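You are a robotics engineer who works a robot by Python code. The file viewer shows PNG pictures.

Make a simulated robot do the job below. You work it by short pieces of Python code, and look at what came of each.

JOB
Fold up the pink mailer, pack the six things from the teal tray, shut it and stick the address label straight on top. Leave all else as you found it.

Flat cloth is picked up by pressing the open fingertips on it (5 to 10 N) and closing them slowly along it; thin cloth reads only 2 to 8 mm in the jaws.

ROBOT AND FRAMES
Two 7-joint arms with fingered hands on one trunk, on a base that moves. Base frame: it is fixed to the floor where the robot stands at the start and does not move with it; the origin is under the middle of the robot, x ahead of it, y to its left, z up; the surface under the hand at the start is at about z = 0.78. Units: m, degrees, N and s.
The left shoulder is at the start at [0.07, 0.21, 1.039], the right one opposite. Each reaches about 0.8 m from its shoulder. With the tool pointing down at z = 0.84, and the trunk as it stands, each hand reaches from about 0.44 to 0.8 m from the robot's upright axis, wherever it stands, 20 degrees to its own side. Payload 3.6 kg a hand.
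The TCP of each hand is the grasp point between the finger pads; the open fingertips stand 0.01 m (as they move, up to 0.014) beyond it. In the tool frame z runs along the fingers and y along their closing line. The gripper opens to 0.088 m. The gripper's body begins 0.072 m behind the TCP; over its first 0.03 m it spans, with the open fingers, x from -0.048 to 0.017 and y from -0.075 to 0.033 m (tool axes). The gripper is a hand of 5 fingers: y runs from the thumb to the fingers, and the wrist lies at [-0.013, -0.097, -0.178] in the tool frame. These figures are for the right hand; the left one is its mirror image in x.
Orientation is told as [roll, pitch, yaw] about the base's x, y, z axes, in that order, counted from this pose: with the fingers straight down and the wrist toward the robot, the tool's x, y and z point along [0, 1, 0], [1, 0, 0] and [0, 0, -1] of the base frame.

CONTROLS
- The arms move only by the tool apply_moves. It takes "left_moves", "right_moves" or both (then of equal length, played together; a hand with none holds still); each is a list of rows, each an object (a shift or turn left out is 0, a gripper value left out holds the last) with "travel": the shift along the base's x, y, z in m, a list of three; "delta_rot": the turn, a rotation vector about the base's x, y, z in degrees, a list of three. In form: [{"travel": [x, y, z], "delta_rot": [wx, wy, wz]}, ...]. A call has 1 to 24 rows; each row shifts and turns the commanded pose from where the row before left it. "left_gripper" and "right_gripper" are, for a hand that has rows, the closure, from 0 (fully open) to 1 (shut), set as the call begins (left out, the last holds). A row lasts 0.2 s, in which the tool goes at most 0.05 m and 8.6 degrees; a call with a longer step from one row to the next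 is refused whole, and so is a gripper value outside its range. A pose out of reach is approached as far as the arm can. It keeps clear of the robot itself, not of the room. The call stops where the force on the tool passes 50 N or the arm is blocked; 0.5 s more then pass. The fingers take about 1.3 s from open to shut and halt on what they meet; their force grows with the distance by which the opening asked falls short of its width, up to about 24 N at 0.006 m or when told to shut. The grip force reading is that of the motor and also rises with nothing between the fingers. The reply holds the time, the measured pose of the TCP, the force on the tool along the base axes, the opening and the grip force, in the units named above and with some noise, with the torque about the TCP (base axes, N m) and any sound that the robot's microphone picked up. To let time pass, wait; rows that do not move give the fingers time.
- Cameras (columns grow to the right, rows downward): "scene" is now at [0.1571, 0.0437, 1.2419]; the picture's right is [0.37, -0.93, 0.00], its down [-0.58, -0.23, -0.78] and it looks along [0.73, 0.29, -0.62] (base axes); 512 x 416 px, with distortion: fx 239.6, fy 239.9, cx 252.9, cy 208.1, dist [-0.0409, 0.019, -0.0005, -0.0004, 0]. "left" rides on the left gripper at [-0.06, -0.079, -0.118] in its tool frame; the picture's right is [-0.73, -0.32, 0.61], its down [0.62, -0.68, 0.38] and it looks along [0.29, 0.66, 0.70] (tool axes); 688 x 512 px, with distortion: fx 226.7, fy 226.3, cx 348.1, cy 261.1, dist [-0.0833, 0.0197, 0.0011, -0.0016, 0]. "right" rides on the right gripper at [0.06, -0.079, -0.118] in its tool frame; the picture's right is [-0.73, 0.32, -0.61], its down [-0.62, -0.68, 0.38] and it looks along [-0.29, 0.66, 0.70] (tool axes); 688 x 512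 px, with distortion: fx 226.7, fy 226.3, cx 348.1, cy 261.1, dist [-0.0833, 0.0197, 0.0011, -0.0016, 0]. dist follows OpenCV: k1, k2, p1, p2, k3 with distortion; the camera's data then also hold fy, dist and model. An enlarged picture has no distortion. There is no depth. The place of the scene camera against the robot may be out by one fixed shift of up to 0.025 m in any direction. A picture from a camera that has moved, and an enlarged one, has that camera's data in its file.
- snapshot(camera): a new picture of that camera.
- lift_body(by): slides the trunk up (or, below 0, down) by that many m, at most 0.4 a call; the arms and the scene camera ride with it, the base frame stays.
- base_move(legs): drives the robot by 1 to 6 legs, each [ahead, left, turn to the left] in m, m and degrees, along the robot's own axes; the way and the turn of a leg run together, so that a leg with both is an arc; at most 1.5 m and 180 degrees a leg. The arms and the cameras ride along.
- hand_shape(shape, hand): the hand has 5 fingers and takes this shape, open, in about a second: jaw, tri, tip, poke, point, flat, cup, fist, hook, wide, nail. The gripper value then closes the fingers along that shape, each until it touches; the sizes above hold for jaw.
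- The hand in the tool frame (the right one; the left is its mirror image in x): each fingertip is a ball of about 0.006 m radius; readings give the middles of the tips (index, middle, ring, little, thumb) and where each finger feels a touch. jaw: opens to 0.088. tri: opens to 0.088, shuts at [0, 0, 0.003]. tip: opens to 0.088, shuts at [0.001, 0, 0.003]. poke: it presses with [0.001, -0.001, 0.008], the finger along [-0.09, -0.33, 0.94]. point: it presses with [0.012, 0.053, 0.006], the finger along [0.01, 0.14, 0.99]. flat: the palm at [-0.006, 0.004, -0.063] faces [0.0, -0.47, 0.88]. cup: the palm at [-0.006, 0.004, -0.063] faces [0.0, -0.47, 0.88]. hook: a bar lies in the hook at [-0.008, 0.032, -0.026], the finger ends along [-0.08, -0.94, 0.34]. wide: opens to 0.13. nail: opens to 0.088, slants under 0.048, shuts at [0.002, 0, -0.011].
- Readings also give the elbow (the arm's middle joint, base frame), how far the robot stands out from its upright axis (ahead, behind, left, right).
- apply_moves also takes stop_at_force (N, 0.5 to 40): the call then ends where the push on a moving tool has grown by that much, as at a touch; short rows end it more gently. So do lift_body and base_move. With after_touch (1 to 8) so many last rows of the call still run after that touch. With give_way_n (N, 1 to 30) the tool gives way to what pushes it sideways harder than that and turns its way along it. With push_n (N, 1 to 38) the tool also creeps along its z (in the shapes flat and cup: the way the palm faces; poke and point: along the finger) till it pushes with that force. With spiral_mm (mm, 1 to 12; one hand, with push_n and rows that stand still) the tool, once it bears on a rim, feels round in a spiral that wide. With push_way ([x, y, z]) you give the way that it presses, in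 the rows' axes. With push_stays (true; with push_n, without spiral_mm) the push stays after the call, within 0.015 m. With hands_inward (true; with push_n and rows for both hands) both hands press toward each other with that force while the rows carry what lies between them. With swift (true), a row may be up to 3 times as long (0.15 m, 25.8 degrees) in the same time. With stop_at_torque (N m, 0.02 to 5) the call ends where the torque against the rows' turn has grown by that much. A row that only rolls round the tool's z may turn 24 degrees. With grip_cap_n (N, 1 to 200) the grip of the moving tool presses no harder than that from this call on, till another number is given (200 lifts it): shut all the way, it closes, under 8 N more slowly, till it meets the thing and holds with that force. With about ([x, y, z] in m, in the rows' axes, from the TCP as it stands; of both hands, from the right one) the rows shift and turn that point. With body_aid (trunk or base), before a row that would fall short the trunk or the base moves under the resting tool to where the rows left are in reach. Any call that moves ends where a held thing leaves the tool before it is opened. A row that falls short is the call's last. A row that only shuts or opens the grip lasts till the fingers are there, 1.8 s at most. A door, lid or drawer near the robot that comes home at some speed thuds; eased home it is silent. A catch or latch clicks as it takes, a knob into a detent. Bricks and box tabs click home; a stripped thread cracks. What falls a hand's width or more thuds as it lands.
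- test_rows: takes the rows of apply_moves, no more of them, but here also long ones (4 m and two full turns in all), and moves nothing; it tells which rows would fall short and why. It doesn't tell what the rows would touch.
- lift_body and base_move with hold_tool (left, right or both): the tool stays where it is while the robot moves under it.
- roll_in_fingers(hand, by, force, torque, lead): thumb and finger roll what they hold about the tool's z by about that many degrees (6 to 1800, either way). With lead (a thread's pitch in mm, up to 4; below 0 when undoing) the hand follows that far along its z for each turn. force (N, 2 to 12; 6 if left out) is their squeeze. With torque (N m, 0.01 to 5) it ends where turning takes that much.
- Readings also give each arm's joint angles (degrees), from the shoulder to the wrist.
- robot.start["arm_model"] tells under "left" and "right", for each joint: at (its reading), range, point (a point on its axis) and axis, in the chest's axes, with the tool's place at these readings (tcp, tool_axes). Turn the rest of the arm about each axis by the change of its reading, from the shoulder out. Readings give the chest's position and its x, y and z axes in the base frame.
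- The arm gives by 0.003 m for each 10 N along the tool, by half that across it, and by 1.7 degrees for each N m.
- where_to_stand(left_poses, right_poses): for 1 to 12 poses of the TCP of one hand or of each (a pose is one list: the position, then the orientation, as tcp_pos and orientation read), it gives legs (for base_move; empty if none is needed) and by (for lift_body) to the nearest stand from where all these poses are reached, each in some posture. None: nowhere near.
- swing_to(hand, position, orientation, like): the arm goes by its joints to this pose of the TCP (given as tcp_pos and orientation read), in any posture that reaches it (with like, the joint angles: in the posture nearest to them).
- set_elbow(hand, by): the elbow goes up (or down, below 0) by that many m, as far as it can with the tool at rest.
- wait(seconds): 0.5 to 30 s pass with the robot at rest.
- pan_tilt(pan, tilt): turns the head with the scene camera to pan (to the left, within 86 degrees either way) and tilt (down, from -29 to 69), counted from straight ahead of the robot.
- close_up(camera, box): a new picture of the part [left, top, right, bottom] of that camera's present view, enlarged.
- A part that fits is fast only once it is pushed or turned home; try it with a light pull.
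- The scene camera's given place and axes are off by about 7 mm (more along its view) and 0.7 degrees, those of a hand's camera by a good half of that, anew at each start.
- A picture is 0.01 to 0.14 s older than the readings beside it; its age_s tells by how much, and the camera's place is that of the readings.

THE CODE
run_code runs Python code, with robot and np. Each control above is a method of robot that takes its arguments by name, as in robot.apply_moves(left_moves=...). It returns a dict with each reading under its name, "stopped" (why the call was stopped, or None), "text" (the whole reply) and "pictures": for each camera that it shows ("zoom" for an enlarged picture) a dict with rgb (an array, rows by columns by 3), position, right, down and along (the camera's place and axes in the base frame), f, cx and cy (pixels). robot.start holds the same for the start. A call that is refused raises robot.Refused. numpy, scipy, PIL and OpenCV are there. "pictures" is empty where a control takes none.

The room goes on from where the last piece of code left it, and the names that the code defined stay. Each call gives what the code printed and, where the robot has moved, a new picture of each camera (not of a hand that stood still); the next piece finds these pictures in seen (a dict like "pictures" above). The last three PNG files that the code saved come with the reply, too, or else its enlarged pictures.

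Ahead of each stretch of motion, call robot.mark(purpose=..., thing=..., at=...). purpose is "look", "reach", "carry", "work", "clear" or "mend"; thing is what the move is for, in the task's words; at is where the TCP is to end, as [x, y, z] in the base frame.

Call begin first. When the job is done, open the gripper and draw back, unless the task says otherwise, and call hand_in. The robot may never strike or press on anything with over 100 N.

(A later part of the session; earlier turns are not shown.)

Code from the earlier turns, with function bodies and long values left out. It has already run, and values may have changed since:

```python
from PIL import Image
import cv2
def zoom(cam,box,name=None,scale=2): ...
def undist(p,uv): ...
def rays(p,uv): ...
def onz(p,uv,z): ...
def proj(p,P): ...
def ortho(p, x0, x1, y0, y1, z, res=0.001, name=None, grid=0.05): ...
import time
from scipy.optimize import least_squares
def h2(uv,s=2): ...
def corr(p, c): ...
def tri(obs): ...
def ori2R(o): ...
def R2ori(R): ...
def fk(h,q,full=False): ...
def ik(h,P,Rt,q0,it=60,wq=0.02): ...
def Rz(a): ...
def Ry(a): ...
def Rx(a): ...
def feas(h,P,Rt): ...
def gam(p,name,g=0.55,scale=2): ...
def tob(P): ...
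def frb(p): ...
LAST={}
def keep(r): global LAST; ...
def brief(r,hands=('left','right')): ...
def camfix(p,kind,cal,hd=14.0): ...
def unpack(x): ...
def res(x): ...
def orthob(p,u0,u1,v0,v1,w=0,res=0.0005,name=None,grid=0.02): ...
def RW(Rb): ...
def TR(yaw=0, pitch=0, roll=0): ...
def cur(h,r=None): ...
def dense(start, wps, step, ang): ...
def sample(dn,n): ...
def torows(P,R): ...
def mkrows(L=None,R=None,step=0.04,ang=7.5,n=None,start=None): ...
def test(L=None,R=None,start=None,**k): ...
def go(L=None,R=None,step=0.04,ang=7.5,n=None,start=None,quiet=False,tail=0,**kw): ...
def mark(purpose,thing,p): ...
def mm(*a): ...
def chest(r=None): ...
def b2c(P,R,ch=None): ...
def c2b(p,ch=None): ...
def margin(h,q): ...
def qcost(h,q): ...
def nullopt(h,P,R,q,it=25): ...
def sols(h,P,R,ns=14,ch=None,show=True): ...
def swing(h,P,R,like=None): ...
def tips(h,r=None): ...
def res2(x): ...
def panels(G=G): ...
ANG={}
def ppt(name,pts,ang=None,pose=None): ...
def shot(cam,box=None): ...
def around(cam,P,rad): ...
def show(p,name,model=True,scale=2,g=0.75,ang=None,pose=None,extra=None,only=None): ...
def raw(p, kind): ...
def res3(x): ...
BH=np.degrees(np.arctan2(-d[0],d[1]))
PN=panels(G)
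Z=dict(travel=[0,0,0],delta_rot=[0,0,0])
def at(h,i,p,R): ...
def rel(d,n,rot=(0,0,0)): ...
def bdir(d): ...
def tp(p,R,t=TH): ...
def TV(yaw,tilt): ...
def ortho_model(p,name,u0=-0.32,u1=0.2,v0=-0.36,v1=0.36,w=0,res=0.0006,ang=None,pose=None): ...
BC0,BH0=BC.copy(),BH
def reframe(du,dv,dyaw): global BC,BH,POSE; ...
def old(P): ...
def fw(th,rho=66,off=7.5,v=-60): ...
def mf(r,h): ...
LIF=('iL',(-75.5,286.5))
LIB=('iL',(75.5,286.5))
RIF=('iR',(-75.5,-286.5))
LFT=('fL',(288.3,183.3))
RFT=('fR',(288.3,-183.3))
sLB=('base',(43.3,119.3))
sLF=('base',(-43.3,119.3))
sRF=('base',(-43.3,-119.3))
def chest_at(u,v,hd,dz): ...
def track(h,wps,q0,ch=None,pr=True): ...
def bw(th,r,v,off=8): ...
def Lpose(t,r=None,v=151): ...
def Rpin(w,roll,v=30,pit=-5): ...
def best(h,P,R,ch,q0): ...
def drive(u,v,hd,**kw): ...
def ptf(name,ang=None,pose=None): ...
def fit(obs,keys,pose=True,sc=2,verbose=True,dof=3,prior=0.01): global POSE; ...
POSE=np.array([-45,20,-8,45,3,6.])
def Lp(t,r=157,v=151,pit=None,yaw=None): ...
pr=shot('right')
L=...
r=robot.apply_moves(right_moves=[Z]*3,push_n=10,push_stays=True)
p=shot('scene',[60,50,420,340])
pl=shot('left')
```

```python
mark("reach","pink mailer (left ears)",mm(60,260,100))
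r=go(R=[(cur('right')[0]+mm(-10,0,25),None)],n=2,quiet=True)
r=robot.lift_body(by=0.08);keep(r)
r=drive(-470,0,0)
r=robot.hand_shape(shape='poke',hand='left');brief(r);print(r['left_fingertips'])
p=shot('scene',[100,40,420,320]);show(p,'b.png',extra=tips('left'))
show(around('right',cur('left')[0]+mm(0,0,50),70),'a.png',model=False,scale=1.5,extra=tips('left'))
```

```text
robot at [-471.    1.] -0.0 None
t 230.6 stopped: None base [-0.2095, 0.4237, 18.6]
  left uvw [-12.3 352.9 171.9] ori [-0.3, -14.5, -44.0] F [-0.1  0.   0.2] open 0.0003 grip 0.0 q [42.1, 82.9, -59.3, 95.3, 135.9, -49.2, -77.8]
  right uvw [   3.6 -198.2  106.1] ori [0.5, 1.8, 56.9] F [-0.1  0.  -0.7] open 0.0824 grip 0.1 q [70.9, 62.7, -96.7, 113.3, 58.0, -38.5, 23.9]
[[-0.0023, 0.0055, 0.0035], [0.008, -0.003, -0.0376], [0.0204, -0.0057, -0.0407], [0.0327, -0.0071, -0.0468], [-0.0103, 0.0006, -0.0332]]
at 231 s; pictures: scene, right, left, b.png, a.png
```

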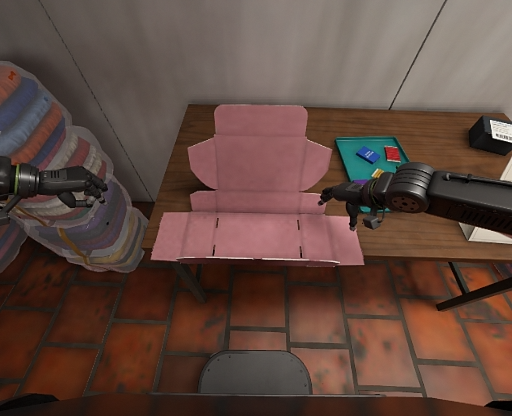

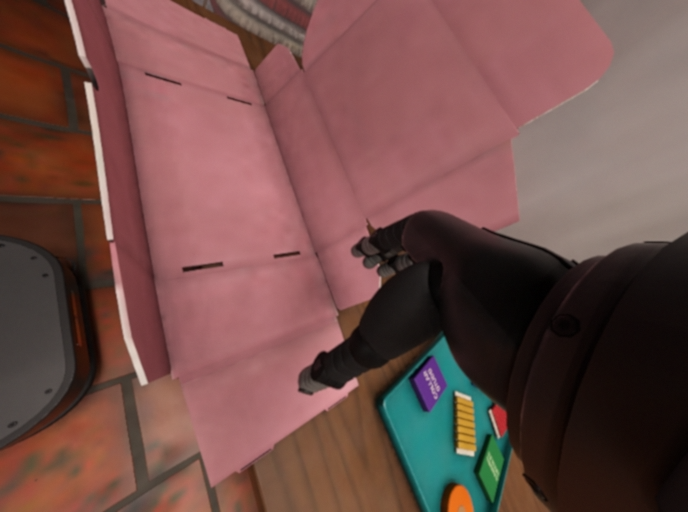

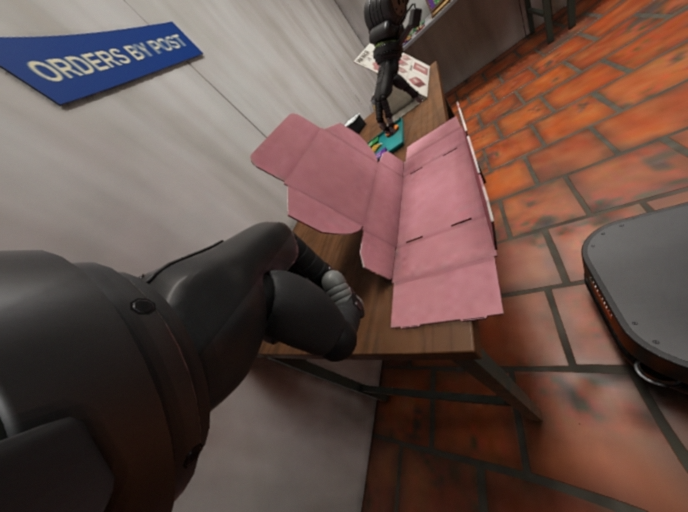

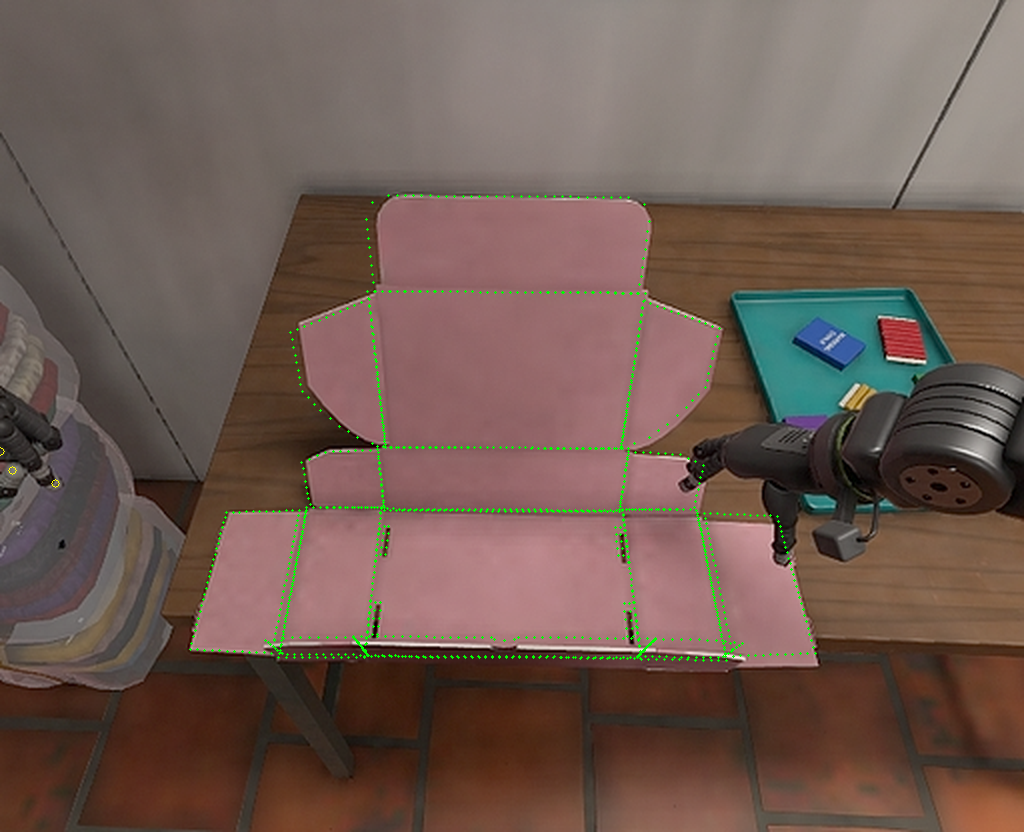

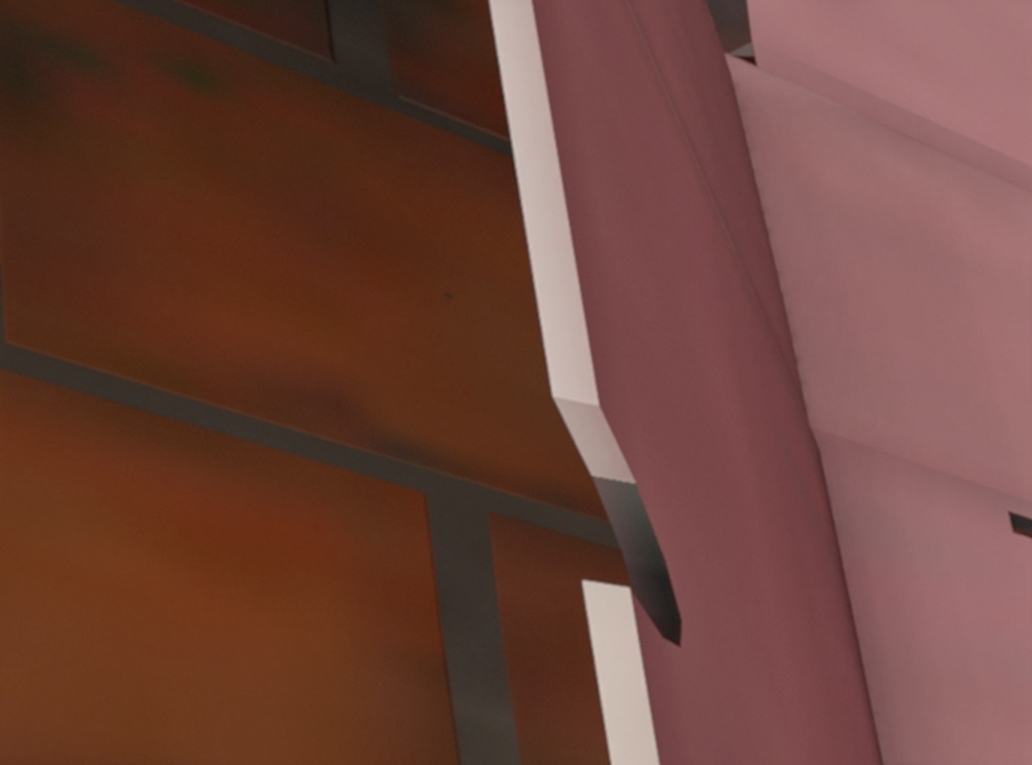

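```python
from scipy.ndimage import map_coordinates, gaussian_filter
from matplotlib.path import Path as MPath
```

```text
Traceback (most recent call last):
  File "code67", line 3, in <module>
    from matplotlib.path import Path as MPath
ModuleNotFoundError: No module named 'matplotlib'
at 231 s; pictures: none, as the robot has not moved
```

```python
from scipy.ndimage import map_coordinates, gaussian_filter
def inpoly(poly,pts):
    poly=np.array(poly,float);x,y=pts[:,0],pts[:,1];ins=np.zeros(len(pts),bool)
    for i in range(len(poly)):
        (x1,y1),(x2,y2)=poly[i],poly[(i+1)%len(poly)]
        if y1!=y2: ins^=((y1>y)!=(y2>y))&(x<(x2-x1)*(y-y1)/(y2-y1)+x1)
    return ins
SOLID=[n for n in PN if not n.startswith('slot')]
def mkedges():
    E={}
    for n in SOLID:
        V=np.array(PN[n][3],float);S=[];Nn=[]
        for i in range(len(V)):
            A,B=V[i],V[(i+1)%len(V)];Ln=np.linalg.norm(B-A);k=max(1,int(Ln/6));t=(B-A)/Ln;nn=np.array([t[1],-t[0]])
            P=A+(B-A)*((np.arange(k)+0.5)/k)[:,None]
            if inpoly(V,P[:1]+nn*0.5)[0]: nn=-nn
            cov=np.zeros(k,bool)
            for m in SOLID:
                if m!=n: cov|=inpoly(PN[m][3],P+nn*0.6)
            S+=list(P[~cov]);Nn+=[nn]*int((~cov).sum())
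        if n=='base':
            for su in (1,-1):
                for sv in (1,-1):
                    for u in (31,37,43,49,55): S+=[(su*u,sv*116.9),(su*u,sv*121.8)];Nn+=[(0,sv),(0,-sv)]
                    S+=[(su*26.5,sv*119.3),(su*60,sv*119.3)];Nn+=[(su,0),(-su,0)]
        if S:E[n]=(np.array(S,float),np.array(Nn,float))
    return E
EDG=mkedges()
def pinkness(rgb):
    f=gaussian_filter(rgb.astype(float),(0.7,0.7,0));S=f.sum(2)+15
    return np.minimum((f[...,0]-f[...,1])/S-0.068,((f[...,2]-f[...,1])/S+0.022)*1.5)
def visible(p,P,own):
    C=tob(p['position'])*1000;P=P*1000;vis=np.ones(len(P),bool)
    for m in SOLID:
        if m==own:continue
        R,t=ptf(m);c=(C-t)@R;q=(P-t)@R;den=q[:,2]-c[2];s=(-1.4-c[2])/np.where(abs(den)<1e-6,1e-6,den)
        X=c[:2]+(q[:,:2]-c[:2])*s[:,None];L=np.linalg.norm(q-c,axis=1)
        vis&=~((s>0)&((1-s)*L>4)&inpoly(PN[m][3],X))
    return vis
def autofit(pics,keys,dof=3,rad=(14,8,4,3),pose=True,skip=(),prior=0.02,verbose=True):
    global POSE
    pk=[pinkness(p['rgb']) for p in pics];P0=np.r_[POSE,np.zeros(3)][:dof];A0=np.array([ANG.get(k,0) for k in keys],float);x=np.r_[P0,A0]
    for Rr in rad:
        obs=[]
        for p,K in zip(pics,pk):
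            H,W=K.shape
            for n,(S,Nn) in EDG.items():
                if n in skip:continue
                R,t=ptf(n);c=(tob(p['position'])*1000-t)@R;S3=np.c_[S,np.full(len(S),0 if c[2]>-1.4 else -2.8)]
                d=S3-c;ok=abs(d[:,2])/np.linalg.norm(d,axis=1)>0.06
                P=ppt(n,S3);Wd=frb(P)-p['position'];ok&=(Wd@p['along']>0.4*np.linalg.norm(Wd,axis=1))&visible(p,P,n)
                if not ok.any():continue
                S3=S3[ok];N3=np.c_[Nn[ok],np.zeros(ok.sum())];T3=np.c_[-N3[:,1],N3[:,0],N3[:,2]]
                a=proj(p,frb(ppt(n,S3)));tn=proj(p,frb(ppt(n,S3+T3)))-a;nb=proj(p,frb(ppt(n,S3+N3)))-a
                nn=np.c_[tn[:,1],-tn[:,0]];nn/=np.linalg.norm(nn,axis=1)[:,None];nn*=np.sign((nn*nb).sum(1))[:,None]
                ss=np.arange(-Rr-2,Rr+2.01,0.5);Q=a[:,None]+nn[:,None]*ss[None,:,None]
                pr=map_coordinates(K,[Q[...,1],Q[...,0]],order=1,cval=np.nan);keep_=[];off=[]
                for i in range(len(a)):
                    j=np.where((pr[i,4:-1]>0)&(pr[i,5:]<=0)&(pr[i,:-5]>0))[0]+4
                    if len(j) and np.isfinite(pr[i]).all():
                        j=j[np.argmin(abs(ss[j]))];keep_.append(i);off.append(ss[j]+0.5*pr[i,j]/(pr[i,j]-pr[i,j+1]))
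                if keep_: obs.append((p,n,S3[keep_],a[keep_]+nn[keep_]*np.array(off)[:,None],nn[keep_]))
        def un(x):
            a=dict(ANG);a.update(dict(zip(keys,x[dof:])));return (x[:dof] if pose else P0),a
        def f(x):
            po,a=un(x)
            return np.concatenate([((proj(p,frb(ppt(n,S3,a,po)))-tg)*nn).sum(1) for p,n,S3,tg,nn in obs]+[(x[:dof]-P0)*0.01,(x[dof:]-A0)*prior])
        s=least_squares(f,x,loss='cauchy',f_scale=max(1,Rr/4),max_nfev=12);x=s.x;po,a=un(x);POSE=np.array(po);ANG.update(a)
    cnt={}
    for o in obs:cnt[o[1]]=cnt.get(o[1],0)+len(o[2])
    if verbose:print('pose',POSE.round(1),{k:(round(float(ANG[k]),1),cnt.get(k,0)) for k in keys},'med px',np.median(abs(s.fun)).round(2),'n',sum(cnt.values()))
def boxpics(cams=('scene','left','right'),sbox=None):
    out=[]
    for c in cams:
        if c=='scene': out.append(shot('scene',sbox) if sbox else around('scene',mm(30,0,70),125))
        else: out.append(shot(c))
    return out
t0=time.time();pics=boxpics();ANG.update(lid=-2,fL=2)
autofit(pics,['F','B','lid','fL','fR','T','eFL','eFR','eBL','eBR']);print(time.time()-t0)
show(pics[0],'a.png');show(pics[1],'b.png',scale=1.5)
show(shot('scene',[20,150,130,240]),'c.png',model=False,extra=tips('left'))
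```

```text
pose [-6.1 -0.7 -1.3] {'F': (78.3, 58), 'B': (68.5, 1), 'lid': (2.1, 10), 'fL': (8.1, 74), 'fR': (2.0, 83), 'T': (-2.8, 91), 'eFL': (-0.5, 39), 'eFR': (-0.6, 44), 'eBL': (-1.9, 58), 'eBR': (-1.6, 46)} med px 0.7 n 877
6.829805850982666
at 231 s; pictures: a.png, b.png, c.png
```

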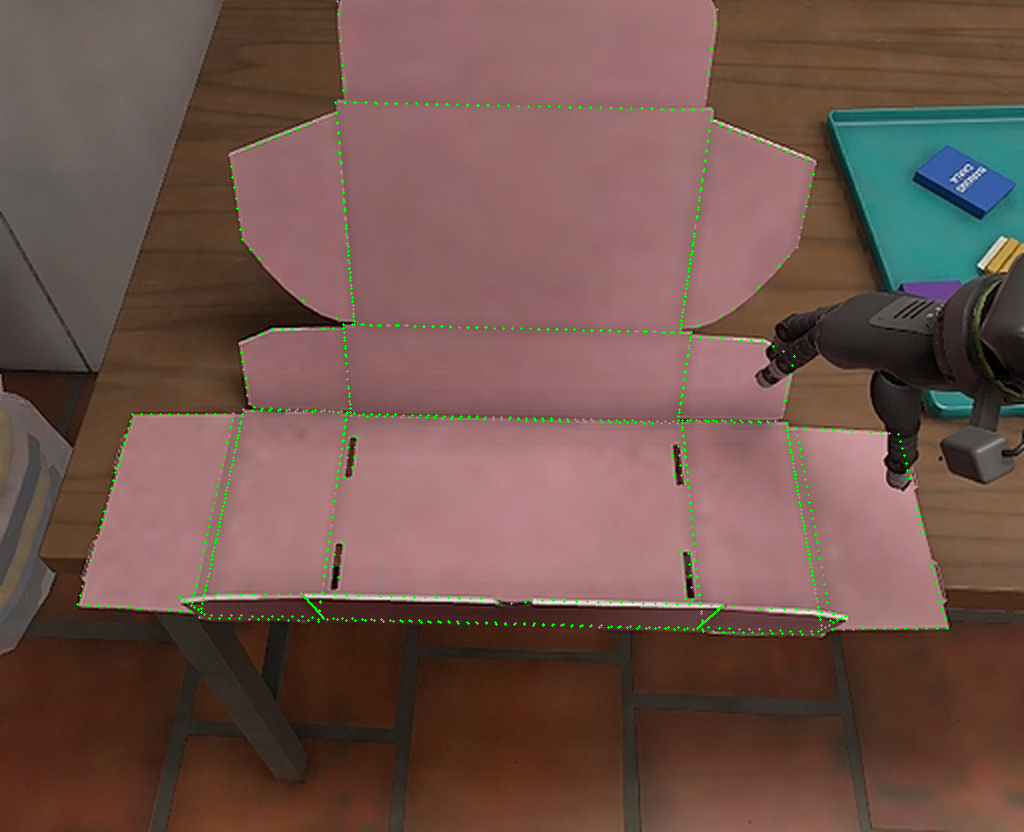

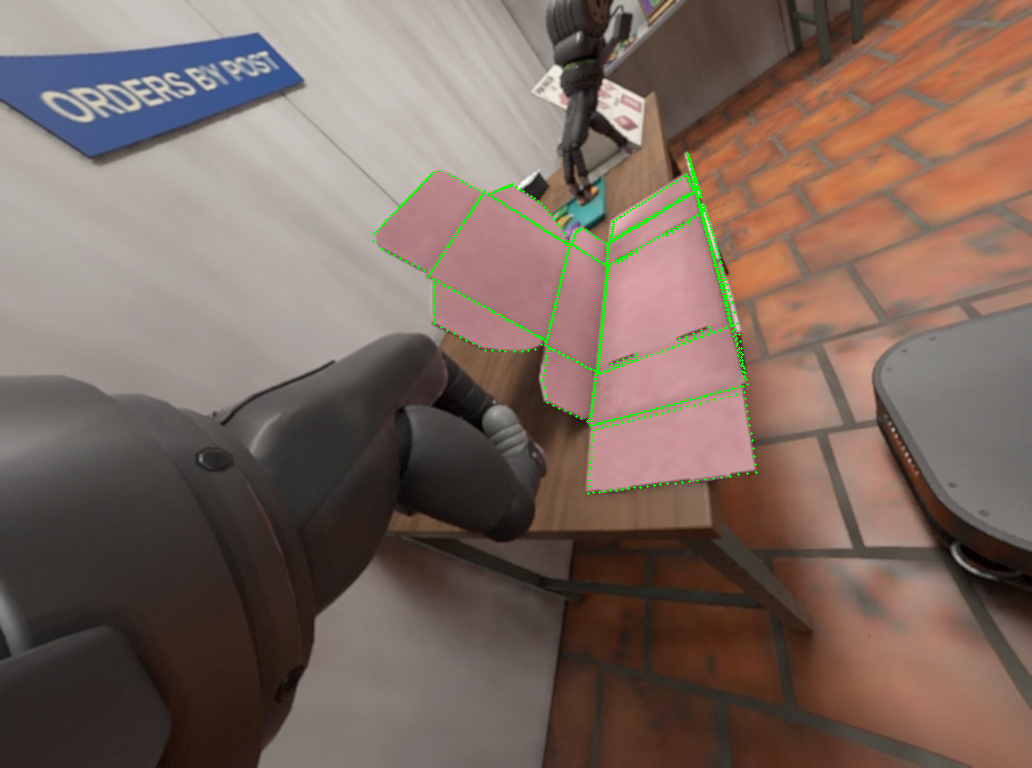

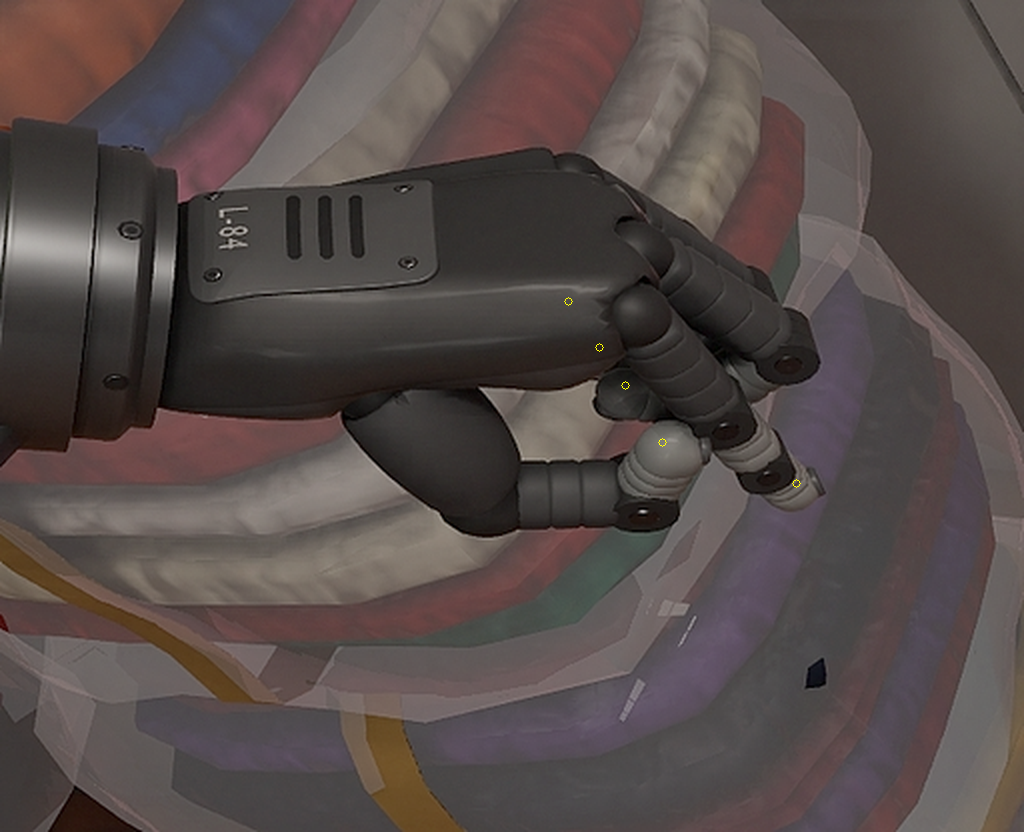

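```python
reframe(*POSE[:3])
# left hand, tool frame, mm
MCP=np.array([(-8,24,-65),(7,27,-64),(21,23,-68),(34,17,-73)],float)
CMC=np.array((-3,-28,-88.))
def bend(A,B,l1,l2,out):
    d=B-A;D=np.linalg.norm(d)
    if D>=l1+l2: return A+d*l1/(l1+l2)
    a=(l1*l1-l2*l2+D*D)/(2*D);e=d/D;o=np.array(out,float);o-=e*(o@e);o/=np.linalg.norm(o)
    return A+e*a+o*np.sqrt(max(l1*l1-a*a,0))
def handmodel(h,tipsT):
    T=np.array(tipsT,float)*1000
    if h=='right':T=T*[-1,1,1]
    C=[]
    for i,(l1,l2,l3) in enumerate([(32,20,17),(35,22,17),(32,21,16),(26,17,15)]):
        D=np.linalg.norm(T[i]-MCP[i]);L=l1+l2+l3
        be=np.interp(D/L,[0.5,0.7,0.9,1.0],[75,55,28,0]);l23=np.sqrt(l2*l2+l3*l3+2*l2*l3*np.cos(np.radians(be)))
        e=(T[i]-MCP[i])/D;out=np.array([0,e[2],-e[1]])
        pip=bend(MCP[i],T[i],l1,l23,out);e2=(T[i]-pip)/np.linalg.norm(T[i]-pip);dip=bend(pip,T[i],l2,l3,[0,e2[2],-e2[1]])
        C+=[(MCP[i],pip,7.5,'f%d'%i),(pip,dip,7,'f%d'%i),(dip,T[i],6,'t%d'%i),(MCP[i],np.array([MCP[i][0]*0.6+5,-40,-105.]),11,'palm')]
    D=np.linalg.norm(T[4]-CMC);be=np.interp(D,[55,75,88,93],[105,65,25,0]);l23=np.sqrt(31**2+22**2+2*31*22*np.cos(np.radians(be)))
    e=(T[4]-CMC)/D;mcp=bend(CMC,T[4],40,l23,[0,-e[2],e[1]]);e2=(T[4]-mcp)/np.linalg.norm(T[4]-mcp);ip=bend(mcp,T[4],31,22,[0,-e2[2],e2[1]])
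    C+=[(CMC,CMC+(mcp-CMC)*0.7,13,'thenar'),(CMC,mcp,9,'thenar'),(mcp,ip,8,'f4'),(ip,T[4],6.3,'t4')]
    W=np.array([13,-97,-178.]);ax=np.array([0,0.604,0.797])
    C+=[(W+ax*62,W+ax*40,33,'wrist'),(W,W+ax*5,48,'wrist'),(np.array([-60,-79,-118.])-np.array([.29,.66,.7])*12,np.array([-60,-79,-118.])-np.array([.29,.66,.7])*13,21,'cam'),(np.array([-60,-85,-128.]),W+ax*45,9,'cam')]
    S=[];Rr=[];Nm=[]
    for A,B,r_,nm in C:
        k=max(2,int(np.linalg.norm(B-A)/5)+1)
        for q in np.linspace(A,B,k):S.append(q);Rr.append(r_);Nm.append(nm)
    S=np.array(S)
    if h=='right':S=S*[-1,1,1]
    return S,np.array(Rr),np.array(Nm)
def drawhand(p,h,name,scale=2):
    S,Rr,Nm=handmodel(h,LAST[h+'_fingertips']);P,R=cur(h);W=frb(P+S@R.T/1000)
    im=np.ascontiguousarray(np.array(Image.fromarray((255*(p['rgb']/255.)**0.6).astype(np.uint8)).resize((int(p['rgb'].shape[1]*scale),int(p['rgb'].shape[0]*scale)),Image.LANCZOS)))
    for w,r_ in zip(W,Rr):
        z=(w-p['position'])@p['along']
        if z>0.03:
            q=(proj(p,w)[0]+0.5)*scale
            if abs(q).max()<4000: cv2.circle(im,(int(q[0]),int(q[1])),int(r_/1000/z*p['f']*scale),(0,255,255),1)
    Image.fromarray(im).save(name)
drawhand(shot('scene',[0,140,130,245]),'left','a.png')
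drawhand(shot('scene',[300,150,450,260]),'right','b.png')
drawhand(shot('left',[330,10,470,150]),'right','c.png',1.5)
```

```text
at 231 s; pictures: a.png, b.png, c.png
```

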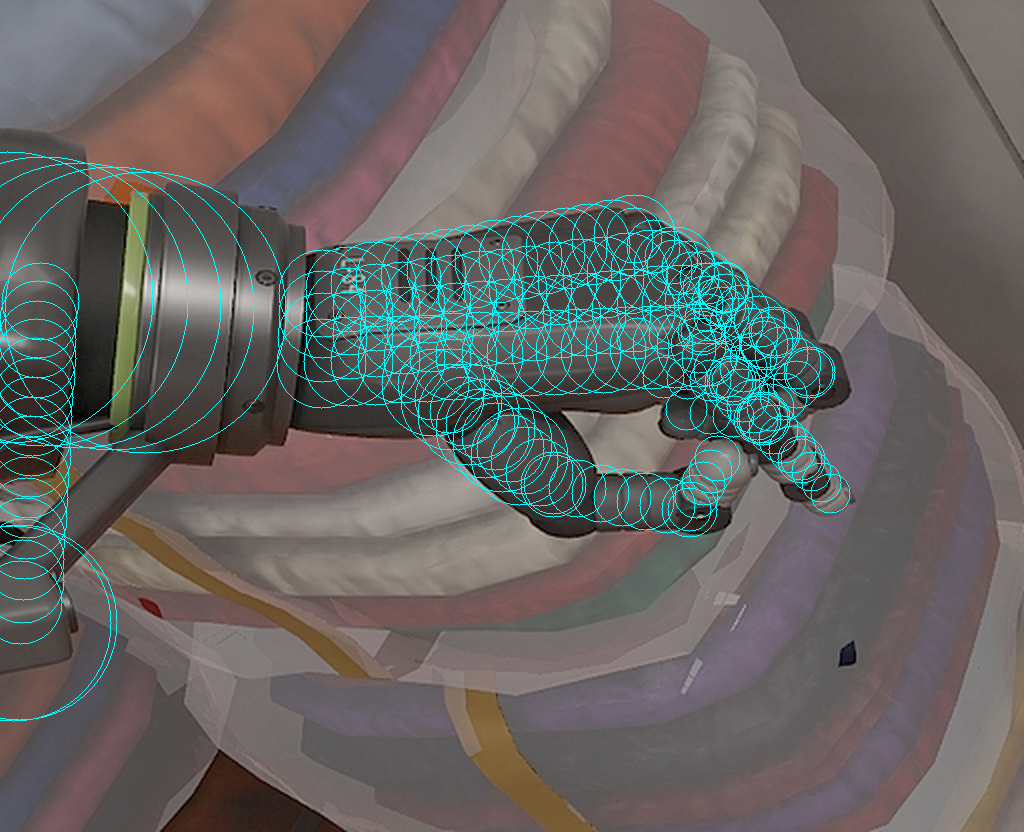

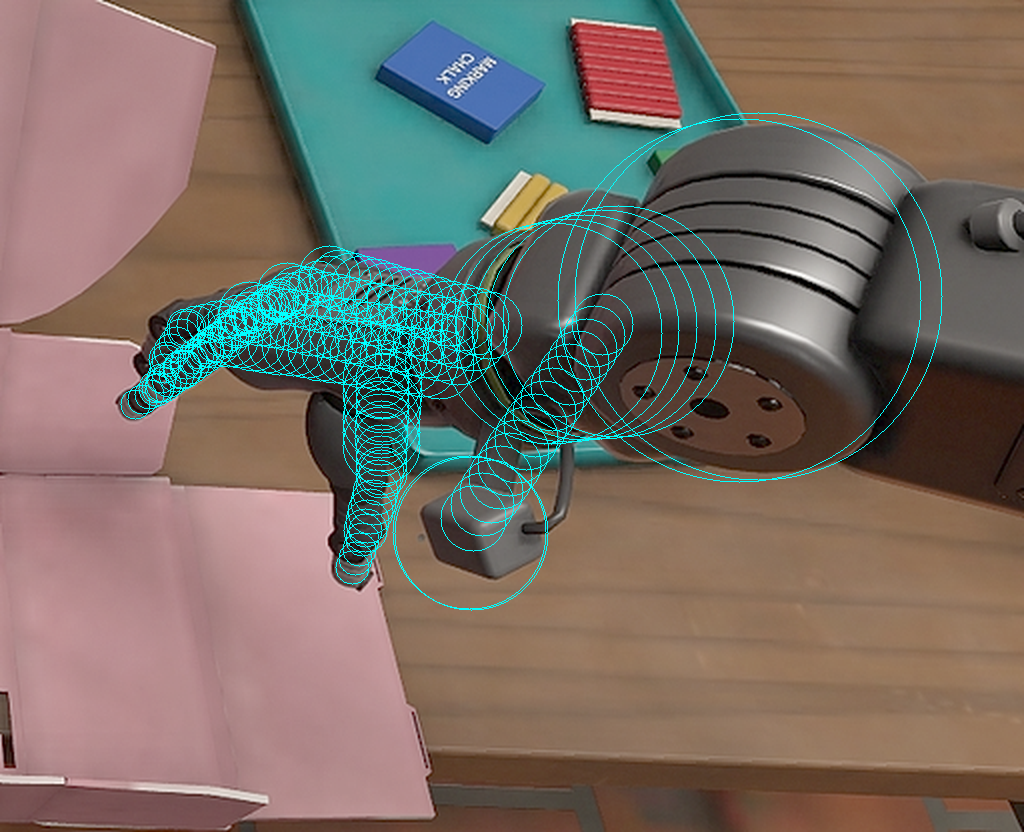

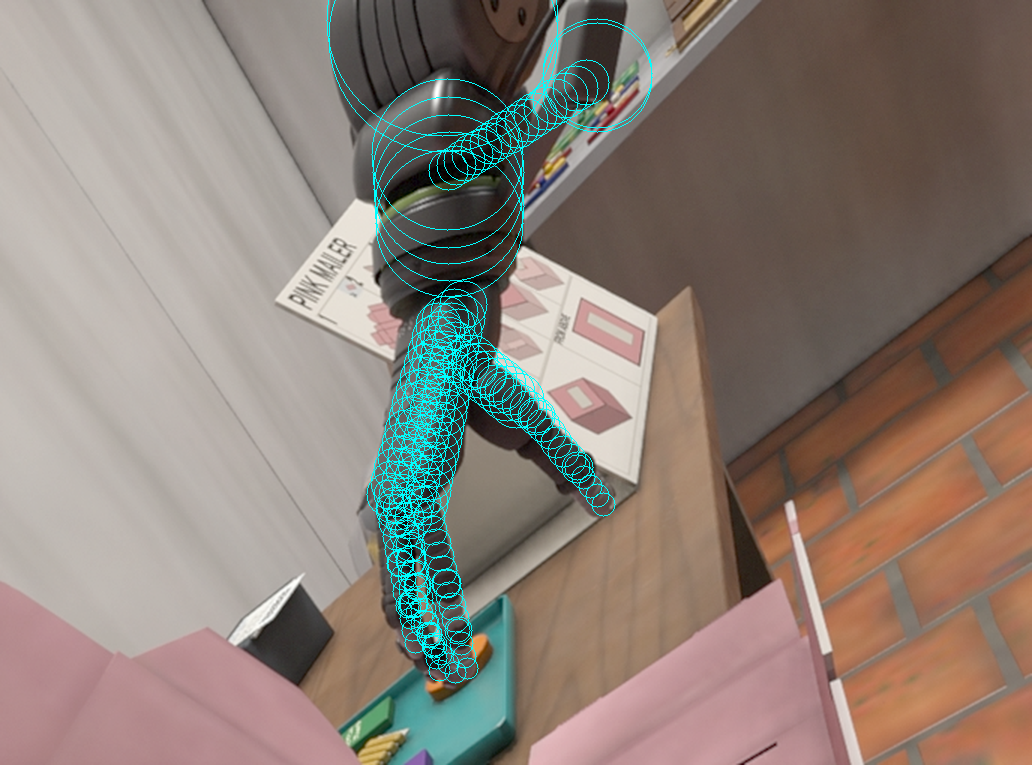

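```python
CMC=np.array((-4,-21,-81.))
def handmodel(h,tipsT):
    T=np.array(tipsT,float)*1000
    if h=='right':T=T*[-1,1,1]
    C=[]
    for i,(l1,l2,l3) in enumerate([(33,20,17),(37,23,17),(34,21,16),(27,17,15)]):
        D=np.linalg.norm(T[i]-MCP[i]);L=l1+l2+l3
        be=np.interp(D/L,[0.5,0.7,0.9,1.0],[75,55,28,0]);l23=np.sqrt(l2*l2+l3*l3+2*l2*l3*np.cos(np.radians(be)))
        e=(T[i]-MCP[i])/D;out=np.array([0,e[2],-e[1]])
        pip=bend(MCP[i],T[i],l1,l23,out);e2=(T[i]-pip)/np.linalg.norm(T[i]-pip);dip=bend(pip,T[i],l2,l3,[0,e2[2],-e2[1]])
        C+=[(MCP[i],pip,7.5,'f%d'%i),(pip,dip,7,'f%d'%i),(dip,T[i],6,'t%d'%i),(MCP[i]+[0,-5,0],np.array([MCP[i][0]*0.6+4,-42,-104.]),13,'palm')]
    D=np.linalg.norm(T[4]-CMC);be=np.interp(D,[50,70,82,87],[105,65,25,0]);l23=np.sqrt(29**2+22**2+2*29*22*np.cos(np.radians(be)))
    e=(T[4]-CMC)/D;mcp=bend(CMC,T[4],36,l23,[0,-e[2],e[1]]);e2=(T[4]-mcp)/np.linalg.norm(T[4]-mcp);ip=bend(mcp,T[4],29,22,[0,-e2[2],e2[1]])
    C+=[(CMC,CMC+(mcp-CMC)*0.7,14,'thenar'),(CMC,mcp,9,'thenar'),(mcp,ip,8,'f4'),(ip,T[4],6.3,'t4')]
    W=np.array([13,-97,-178.]);ax=np.array([0,0.604,0.797]);cm=np.array([-60,-79,-118.])-np.array([.29,.66,.7])*14
    C+=[(W+ax*62,W+ax*40,34,'wrist'),(W,W+ax*5,52,'wrist'),(cm,cm+1,20,'cam'),(cm,W+ax*55,9,'cam')]
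    S=[];Rr=[];Nm=[]
    for A,B,r_,nm in C:
        k=max(2,int(np.linalg.norm(B-A)/5)+1)
        for q in np.linspace(A,B,k):S.append(q);Rr.append(r_);Nm.append(nm)
    S=np.array(S)
    if h=='right':S=S*[-1,1,1]
    return S,np.array(Rr),np.array(Nm)
def pdist(n,X,ang=None):
    R,t=ptf(n,ang);q=(X-t)@R;V=np.array(PN[n][3],float);A=V;B=np.roll(V,-1,0);d=B-A
    s=np.clip(((q[:,None,:2]-A)*d).sum(2)/(d*d).sum(1),0,1);e=np.linalg.norm(q[:,None,:2]-A-s[...,None]*d,axis=2).min(1)
    e[inpoly(V,q[:,:2])]=0
    return np.hypot(e,q[:,2]+1.4)-1.4
def clear(HM,P,R,ang=None,allow=(),other=None,top=2):
    S,Rr,Nm=HM;X=np.array(P)*1000+S@R.T;out=[]
    for n in SOLID:
        d=pdist(n,X,ang)-Rr
        for part,pan in allow:
            if pan==n or pan=='*': d[Nm==part]=999
        i=d.argmin();out.append((round(float(d[i])),str(Nm[i]),n))
    if other is not None:
        (S2,R2,N2),P2,Ro=other;X2=np.array(P2)*1000+S2@Ro.T;D=np.linalg.norm(X[:,None]-X2,axis=2)-Rr[:,None]-R2;i,j=np.unravel_index(D.argmin(),D.shape);out.append((round(float(D[i,j])),str(Nm[i]),'other '+str(N2[j])))
    return sorted(out)[:top]
SH={'poke':np.array(LAST['left_fingertips']),'jaw':np.array(robot.start['left_fingertips'])}
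def HMof(h,shape): return handmodel(h,SH[shape]*([1,1,1] if h=='left' else [-1,1,1]))
def tipof(h,shape,i): return SH[shape][i]*([1,1,1] if h=='left' else [-1,1,1])
def earpt(n,eps,w,r=55,off=6):
    su=1 if n[1]=='B' else -1;sg=1 if n[2]=='L' else -1;a=dict(ANG);a[n]=eps
    p0=ppt(n,[(su*81.3,sg*(122.8+r),-2.8-off)],a)[0];p1=ppt(n,[(su*181.3,sg*(122.8+r),-2.8-off)],a)[0]
    return p0+(p1-p0)*(w/1000-p0[2])/(p1[2]-p0[2]),a
def earpath(n,sched,epss,h=None):
    h=h or ('left' if n[2]=='L' else 'right');sg=1 if h=='left' else -1;sc=np.array(sched,float);out=[]
    for e in epss:
        yaw,pit,w,r_=[np.interp(e,sc[:,0],sc[:,k]) for k in (1,2,3,4)]
        p,a=earpt(n,e,w,r_);out.append((tp(p,TR(sg*yaw,pit),tipof(h,'poke',0)),a))
    return out
hold=(HMof('right','jaw'),mm(5,-15,9),TR(45))
HL=HMof('left','poke')
sBL=[(0,-95,42,36,60),(45,-85,42,42,57),(90,-60,38,46,55),(150,-25,28,46,52)]
sFL=[(0,-25,35,38,57),(90,-75,35,44,55),(150,-110,35,44,52)]
E=[-12,0,20,45,70,90,110,130,150]
for n,sc,pre in (('eBL',sBL,{}),('eFL',sFL,{'eBL':88})):
    sv=dict(ANG);ANG.update(pre);pa=earpath(n,sc,E);ANG.update(sv)
    for e,((P,R),a) in zip(E,pa): print(n,e,(P*1000).round(0),clear(HL,P,R,a,allow=[('t0',n)],other=hold,top=3))
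    q0=sols('left',*pa[0][0],ns=6)
    track('left',[x[0] for x in pa],[q for q in q0 if q[5]<0][0] if any(q[5]<0 for q in q0) else q0[0])
```

```text
eBL -12 [120. 186.  35.] [(-8, 'f0', 'eBL'), (32, 'f1', 'fL'), (42, 'f4', 'oL')]
eBL 0 [107. 189.  35.] [(-8, 'f0', 'eBL'), (32, 'f1', 'fL'), (36, 'f4', 'iL')]
eBL 20 [ 85. 187.  38.] [(-7, 'f0', 'eBL'), (33, 'f4', 'iL'), (33, 'f4', 'sL')]
eBL 45 [ 62. 175.  41.] [(-1, 'f0', 'eBL'), (35, 'f3', 'fL'), (36, 't0', 'oL')]
eBL 70 [ 46. 156.  43.] [(2, 'f1', 'eBL'), (38, 't0', 'oL'), (41, 'f3', 'fL')]
eBL 90 [ 40. 137.  45.] [(4, 'f0', 'eBL'), (27, 'cam', 'eFL'), (40, 't0', 'base')]
eBL 110 [ 40. 118.  46.] [(6, 'f0', 'eBL'), (12, 'cam', 'eFL'), (40, 't0', 'base')]
eBL 130 [ 47. 100.  46.] [(7, 'f0', 'eBL'), (15, 'cam', 'F'), (16, 'cam', 'eFL')]
eBL 150 [60. 86. 47.] [(7, 'f1', 'eBL'), (22, 'cam', 'F'), (25, 't0', 'B')]
   none
Traceback (most recent call last):
  File "code70", line 62, in <module>
    track('left',[x[0] for x in pa],[q for q in q0 if q[5]<0][0] if any(q[5]<0 for q in q0) else q0[0])
                                                                                                 ~~^^^
IndexError: list index out of range
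at 231 s; pictures: none, as the robot has not moved
```

```python
def quickq(h,P,R,q0,ch=None):
    a,b=b2c(P,R,ch);q,ep,er=ik(h,a,b,q0,it=30)
    if ep>0.001 or er>0.5:return None
    return nullopt(h,a,b,q,it=5)
qL=[55,45,-75,70,100,-45,-40]
for e in (-12,20):
  res_=[]
  for yaw in (-20,-40,-60,-75):
    for pit in (0,15,30):
      for roll in (0,-20):
        p,a=earpt('eBL',e,42,62);P,R=tp(p,TR(yaw,pit,roll),tipof('left','poke',0))
        c=clear(HL,P,R,a,allow=[('t0','eBL')],top=2);q=quickq('left',P,R,qL)
        print(e,yaw,pit,roll,c,None if q is None else (int(margin('left',q).min()),int(q[3])))
```

```text
-12 -20 0 0 [(-7, 'palm', 'fL'), (-2, 'f0', 'eBL')] (36, 84)
-12 -20 0 -20 [(0, 'f0', 'eBL'), (17, 'palm', 'fL')] (43, 73)
-12 -20 15 0 [(-6, 'f0', 'eBL'), (-2, 'palm', 'fL')] (47, 90)
-12 -20 15 -20 [(-3, 'f0', 'eBL'), (17, 'palm', 'fL')] (56, 78)
-12 -20 30 0 [(-6, 'f0', 'eBL'), (14, 'palm', 'fL')] (54, 89)
-12 -20 30 -20 [(-5, 'f0', 'eBL'), (26, 'palm', 'fL')] (59, 76)
-12 -40 0 0 [(-7, 'palm', 'fL'), (-4, 'f0', 'eBL')] (40, 77)
-12 -40 0 -20 [(0, 'f0', 'eBL'), (15, 'palm', 'fL')] (32, 57)
-12 -40 15 0 [(-6, 'f0', 'eBL'), (1, 'palm', 'fL')] (51, 80)
-12 -40 15 -20 [(-2, 'f0', 'eBL'), (17, 'palm', 'fL')] (36, 60)
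-12 -40 30 0 [(-5, 'f0', 'eBL'), (18, 'palm', 'fL')] (56, 78)
-12 -40 30 -20 [(-4, 'f0', 'eBL'), (27, 'palm', 'fL')] (31, 56)
-12 -60 0 0 [(-9, 'palm', 'fL'), (-5, 'f0', 'eBL')] (35, 65)
-12 -60 0 -20 [(0, 'f0', 'eBL'), (13, 'palm', 'fL')] (13, 30)
-12 -60 15 0 [(-6, 'f0', 'eBL'), (3, 'palm', 'fL')] (36, 65)
-12 -60 15 -20 [(-2, 'f0', 'eBL'), (15, 'palm', 'fL')] (10, 25)
-12 -60 30 0 [(-5, 'f0', 'eBL'), (20, 'palm', 'fL')] (30, 58)
-12 -60 30 -20 [(-3, 'f0', 'eBL'), (27, 'palm', 'fL')] None
-12 -75 0 0 [(-11, 'palm', 'fL'), (-6, 'f0', 'eBL')] (26, 54)
-12 -75 0 -20 [(-1, 'f0', 'eBL'), (11, 'palm', 'fL')] None
-12 -75 15 0 [(-6, 'f0', 'eBL'), (4, 'palm', 'fL')] (21, 48)
-12 -75 15 -20 [(-2, 'f0', 'eBL'), (14, 'palm', 'fL')] None
-12 -75 30 0 [(-5, 'f0', 'eBL'), (20, 'palm', 'fL')] (11, 32)
-12 -75 30 -20 [(-2, 'f0', 'eBL'), (26, 'palm', 'fL')] None
20 -20 0 0 [(-6, 'f0', 'eBL'), (11, 'palm', 'fL')] (34, 94)
20 -20 0 -20 [(-1, 'f0', 'eBL'), (19, 'palm', 'fL')] (44, 84)
20 -20 15 0 [(-8, 'f0', 'eBL'), (28, 'palm', 'fL')] (45, 98)
20 -20 15 -20 [(-5, 'f0', 'eBL'), (33, 'palm', 'fL')] (56, 87)
20 -20 30 0 [(-6, 'f0', 'eBL'), (23, 'cam', 'eFL')] (46, 97)
20 -20 30 -20 [(-8, 'f0', 'eBL'), (36, 't0', 'oL')] (58, 85)
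20 -40 0 0 [(-8, 'f0', 'eBL'), (8, 'palm', 'fL')] (39, 87)
20 -40 0 -20 [(-1, 'f0', 'eBL'), (12, 'palm', 'fL')] (35, 71)
20 -40 15 0 [(-8, 'f0', 'eBL'), (25, 'palm', 'fL')] (53, 90)
20 -40 15 -20 [(-4, 'f0', 'eBL'), (28, 'palm', 'fL')] (39, 72)
20 -40 30 0 [(-7, 'f0', 'eBL'), (36, 'f1', 'fL')] (56, 87)
20 -40 30 -20 [(-6, 'f0', 'eBL'), (36, 't0', 'oL')] (34, 68)
20 -60 0 0 [(-8, 'f0', 'eBL'), (4, 'palm', 'fL')] (36, 78)
20 -60 0 -20 [(-2, 'f0', 'eBL'), (6, 'palm', 'fL')] (21, 53)
20 -60 15 0 [(-8, 'f0', 'eBL'), (21, 'palm', 'fL')] (41, 76)
20 -60 15 -20 [(-3, 'f0', 'eBL'), (20, 'palm', 'fL')] (18, 50)
20 -60 30 0 [(-8, 'f0', 'eBL'), (33, 'f1', 'fL')] (33, 70)
20 -60 30 -20 [(-4, 'f0', 'eBL'), (34, 'f1', 'fL')] (10, 40)
20 -75 0 0 [(-8, 'f0', 'eBL'), (0, 'palm', 'fL')] (29, 69)
20 -75 0 -20 [(-4, 'f0', 'eBL'), (1, 'palm', 'fL')] (8, 35)
20 -75 15 0 [(-8, 'f0', 'eBL'), (16, 'palm', 'fL')] (27, 63)
20 -75 15 -20 [(-3, 'f0', 'eBL'), (13, 'palm', 'fL')] None
20 -75 30 0 [(-8, 'f0', 'eBL'), (31, 'f1', 'fL')] (17, 53)
20 -75 30 -20 [(-2, 'f0', 'eBL'), (28, 'palm', 'fL')] None
at 231 s; pictures: none, as the robot has not moved
```

```python
def earpath(n,sched,epss,h=None):
    h=h or ('left' if n[2]=='L' else 'right');sg=1 if h=='left' else -1;sc=np.array(sched,float);out=[]
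    for e in epss:
        yaw,pit,roll,w,r_=[np.interp(e,sc[:,0],sc[:,k]) for k in (1,2,3,4,5)]
        p,a=earpt(n,e,w,r_);out.append((tp(p,TR(sg*yaw,pit,sg*roll),tipof(h,'poke',0)),a))
    return out
sB=[(-20,-45,25,-15,42,62),(20,-45,25,-15,42,60),(60,-50,25,-8,46,56),(90,-50,25,0,46,55),(150,-32,22,0,48,53)]
sF=[(-20,-30,30,0,38,58),(20,-40,30,0,40,57),(90,-75,32,0,44,55),(150,-100,32,5,44,53)]
E=[-20,0,20,45,70,90,110,130,150]
for n,sc,pre in (('eBL',sB,{}),('eFL',sF,{'eBL':88})):
    sv=dict(ANG);ANG.update(pre);pa=earpath(n,sc,E);ANG.update(sv)
    for e,((P,R),a) in zip(E,pa): print(n,e,(P*1000).round(0),clear(HL,P,R,a,allow=[('t0',n)],other=hold,top=3))
    track('left',[x[0] for x in pa],qL)
print(clear(hold[0],hold[1],hold[2],allow=[('t0','base'),('t1','base'),('t2','base'),('t4','base')],top=3))
P0,R0=earpath('eBL',sB,[-20])[0][0]
L=[(mm(70,290,100),TR(-50,20,-8)),(P0+mm(0,45,8),R0),(P0,R0,0.5)]
R=[(mm(0,-110,90),TR(42)),(mm(5,-15,50),TR(45)),(mm(5,-15,9.5),TR(45),0.4)]
test(L=L,R=R)
```

```text
eBL -20 [127. 185.  42.] [(-2, 'f0', 'eBL'), (16, 'palm', 'fL'), (52, 'f4', 'oL')]
eBL 0 [104. 190.  42.] [(-7, 'f0', 'eBL'), (24, 'palm', 'fL'), (42, 't0', 'oL')]
eBL 20 [ 82. 188.  42.] [(-7, 'f0', 'eBL'), (33, 'f1', 'fL'), (36, 't0', 'oL')]
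eBL 45 [ 59. 175.  45.] [(-5, 'f0', 'eBL'), (36, 'f1', 'fL'), (38, 't0', 'oL')]
eBL 70 [ 44. 155.  47.] [(-2, 'f0', 'eBL'), (39, 'f3', 'fL'), (40, 't0', 'oL')]
eBL 90 [ 38. 137.  47.] [(-1, 'f1', 'eBL'), (39, 'cam', 'eFL'), (40, 't0', 'base')]
eBL 110 [ 40. 117.  48.] [(1, 'f1', 'eBL'), (37, 'cam', 'eFL'), (41, 't0', 'base')]
eBL 130 [ 47. 100.  48.] [(2, 'f1', 'eBL'), (35, 'cam', 'F'), (37, 'f2', 'lid')]
eBL 150 [61. 86. 49.] [(3, 'f1', 'eBL'), (25, 'f2', 'lid'), (26, 'f1', 'B')]
left err mm 0.2 min margins [84. 57. 94. 43. 40. 36. 99.] start [ 40.  36. -51.  56. 124. -45. -73.] end [ 18.  34. -44. 101.  22. -33.  17.]
eFL -20 [-121.  180.   38.] [(-1, 'f1', 'eFL'), (45, 't0', 'oL'), (51, 'f1', 'F')]
eFL 0 [-101.  186.   39.] [(-2, 'f1', 'eFL'), (36, 't0', 'oL'), (43, 't0', 'sL')]
eFL 20 [-81. 185.  40.] [(-3, 'f1', 'eFL'), (34, 't0', 'oL'), (41, 't0', 'sL')]
eFL 45 [-57. 174.  42.] [(-3, 'f1', 'eFL'), (35, 't0', 'oL'), (45, 'f4', 'sL')]
eFL 70 [-40. 156.  43.] [(-1, 'f1', 'eFL'), (37, 't0', 'oL'), (42, 't0', 'base')]
eFL 90 [-34. 137.  44.] [(1, 'f1', 'eFL'), (37, 'f2', 'eBL'), (38, 't0', 'base')]
eFL 110 [-34. 118.  44.] [(4, 'f0', 'eFL'), (27, 'f3', 'eBL'), (38, 't0', 'base')]
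eFL 130 [-41. 101.  44.] [(4, 'f0', 'eFL'), (31, 'f3', 'eBL'), (31, 'f4', 'F')]
eFL 150 [-54.  87.  44.] [(3, 'f0', 'eFL'), (22, 'f4', 'F'), (38, 't0', 'base')]
left err mm 0.1 min margins [ 31.  68.  62.  21. 127.  31. 102.] start [-35.  45. -14. 123.  15.  -8.  12.] end [ 44.  47. -79.  85. -37.  50.  69.]
[(16, 'f0', 'base'), (18, 't3', 'B'), (40, 'cam', 'F')]
every row is in reach
left fingertips at the last pose, as now bent (base frame): [[0.297, 0.78, 0.826], [0.286, 0.808, 0.857], [0.29, 0.822, 0.857], [0.295, 0.834, 0.857], [0.281, 0.79, 0.859]]
right fingertips at the last pose, as now bent (base frame): [[0.258, 0.605, 0.791], [0.271, 0.598, 0.79], [0.283, 0.592, 0.793], [0.294, 0.584, 0.809], [0.216, 0.514, 0.792]]
at 231 s; pictures: scene
```

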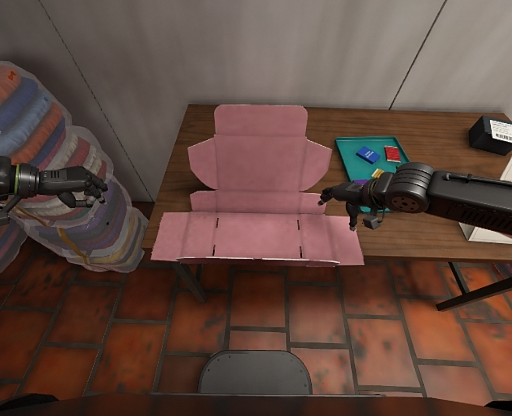

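```python
mark("reach","pink mailer (back left ear)",P0)
r=go(L=L,R=R,quiet=True)
r=robot.apply_moves(right_moves=[Z]*4,push_n=28,push_stays=True);keep(r)
pa=[x[0] for x in earpath('eBL',sB,[0,20,45,70,90,110,130,148])]
mark("work","pink mailer (fold the back left ear in)",pa[-1][0])
r=go(L=pa,step=0.014,tail=3);print(mf(r,'left'))
ANG['eBL']=148
pics=boxpics();show(pics[0],'a.png');show(pics[2],'b.png',scale=1.5)
```

```text
t 238.7 stopped: None base [-0.2095, 0.4237, 18.6]
  left uvw [61.7 84.9 49.1] ori [0.4, -22.2, -15.2] F [-0.3  0.1  2.2] open 0.0003 grip 0.1 q [75.5, 39.2, -123.1, 100.1, 156.3, 32.7, -66.8]
    left_mean force : [-0.11, 1.24, 2.08]
    left_touch : [None, [0.0099, 0.0236, -0.0193], None, None, None]
    right_mean force : [-2.31, -6.74, 27.9]
    right_still pressing with : 28
    right_touch : [None, [-0.0071, 0.0517, 0.0087], None, None, [0.0033, -0.0547, 0.0056]]
    left joints allow a turn about the tool's z of : [240.0, -10.0]
[0.26 1.22 2.08]
at 241 s; pictures: scene, right, left, a.png, b.png
```

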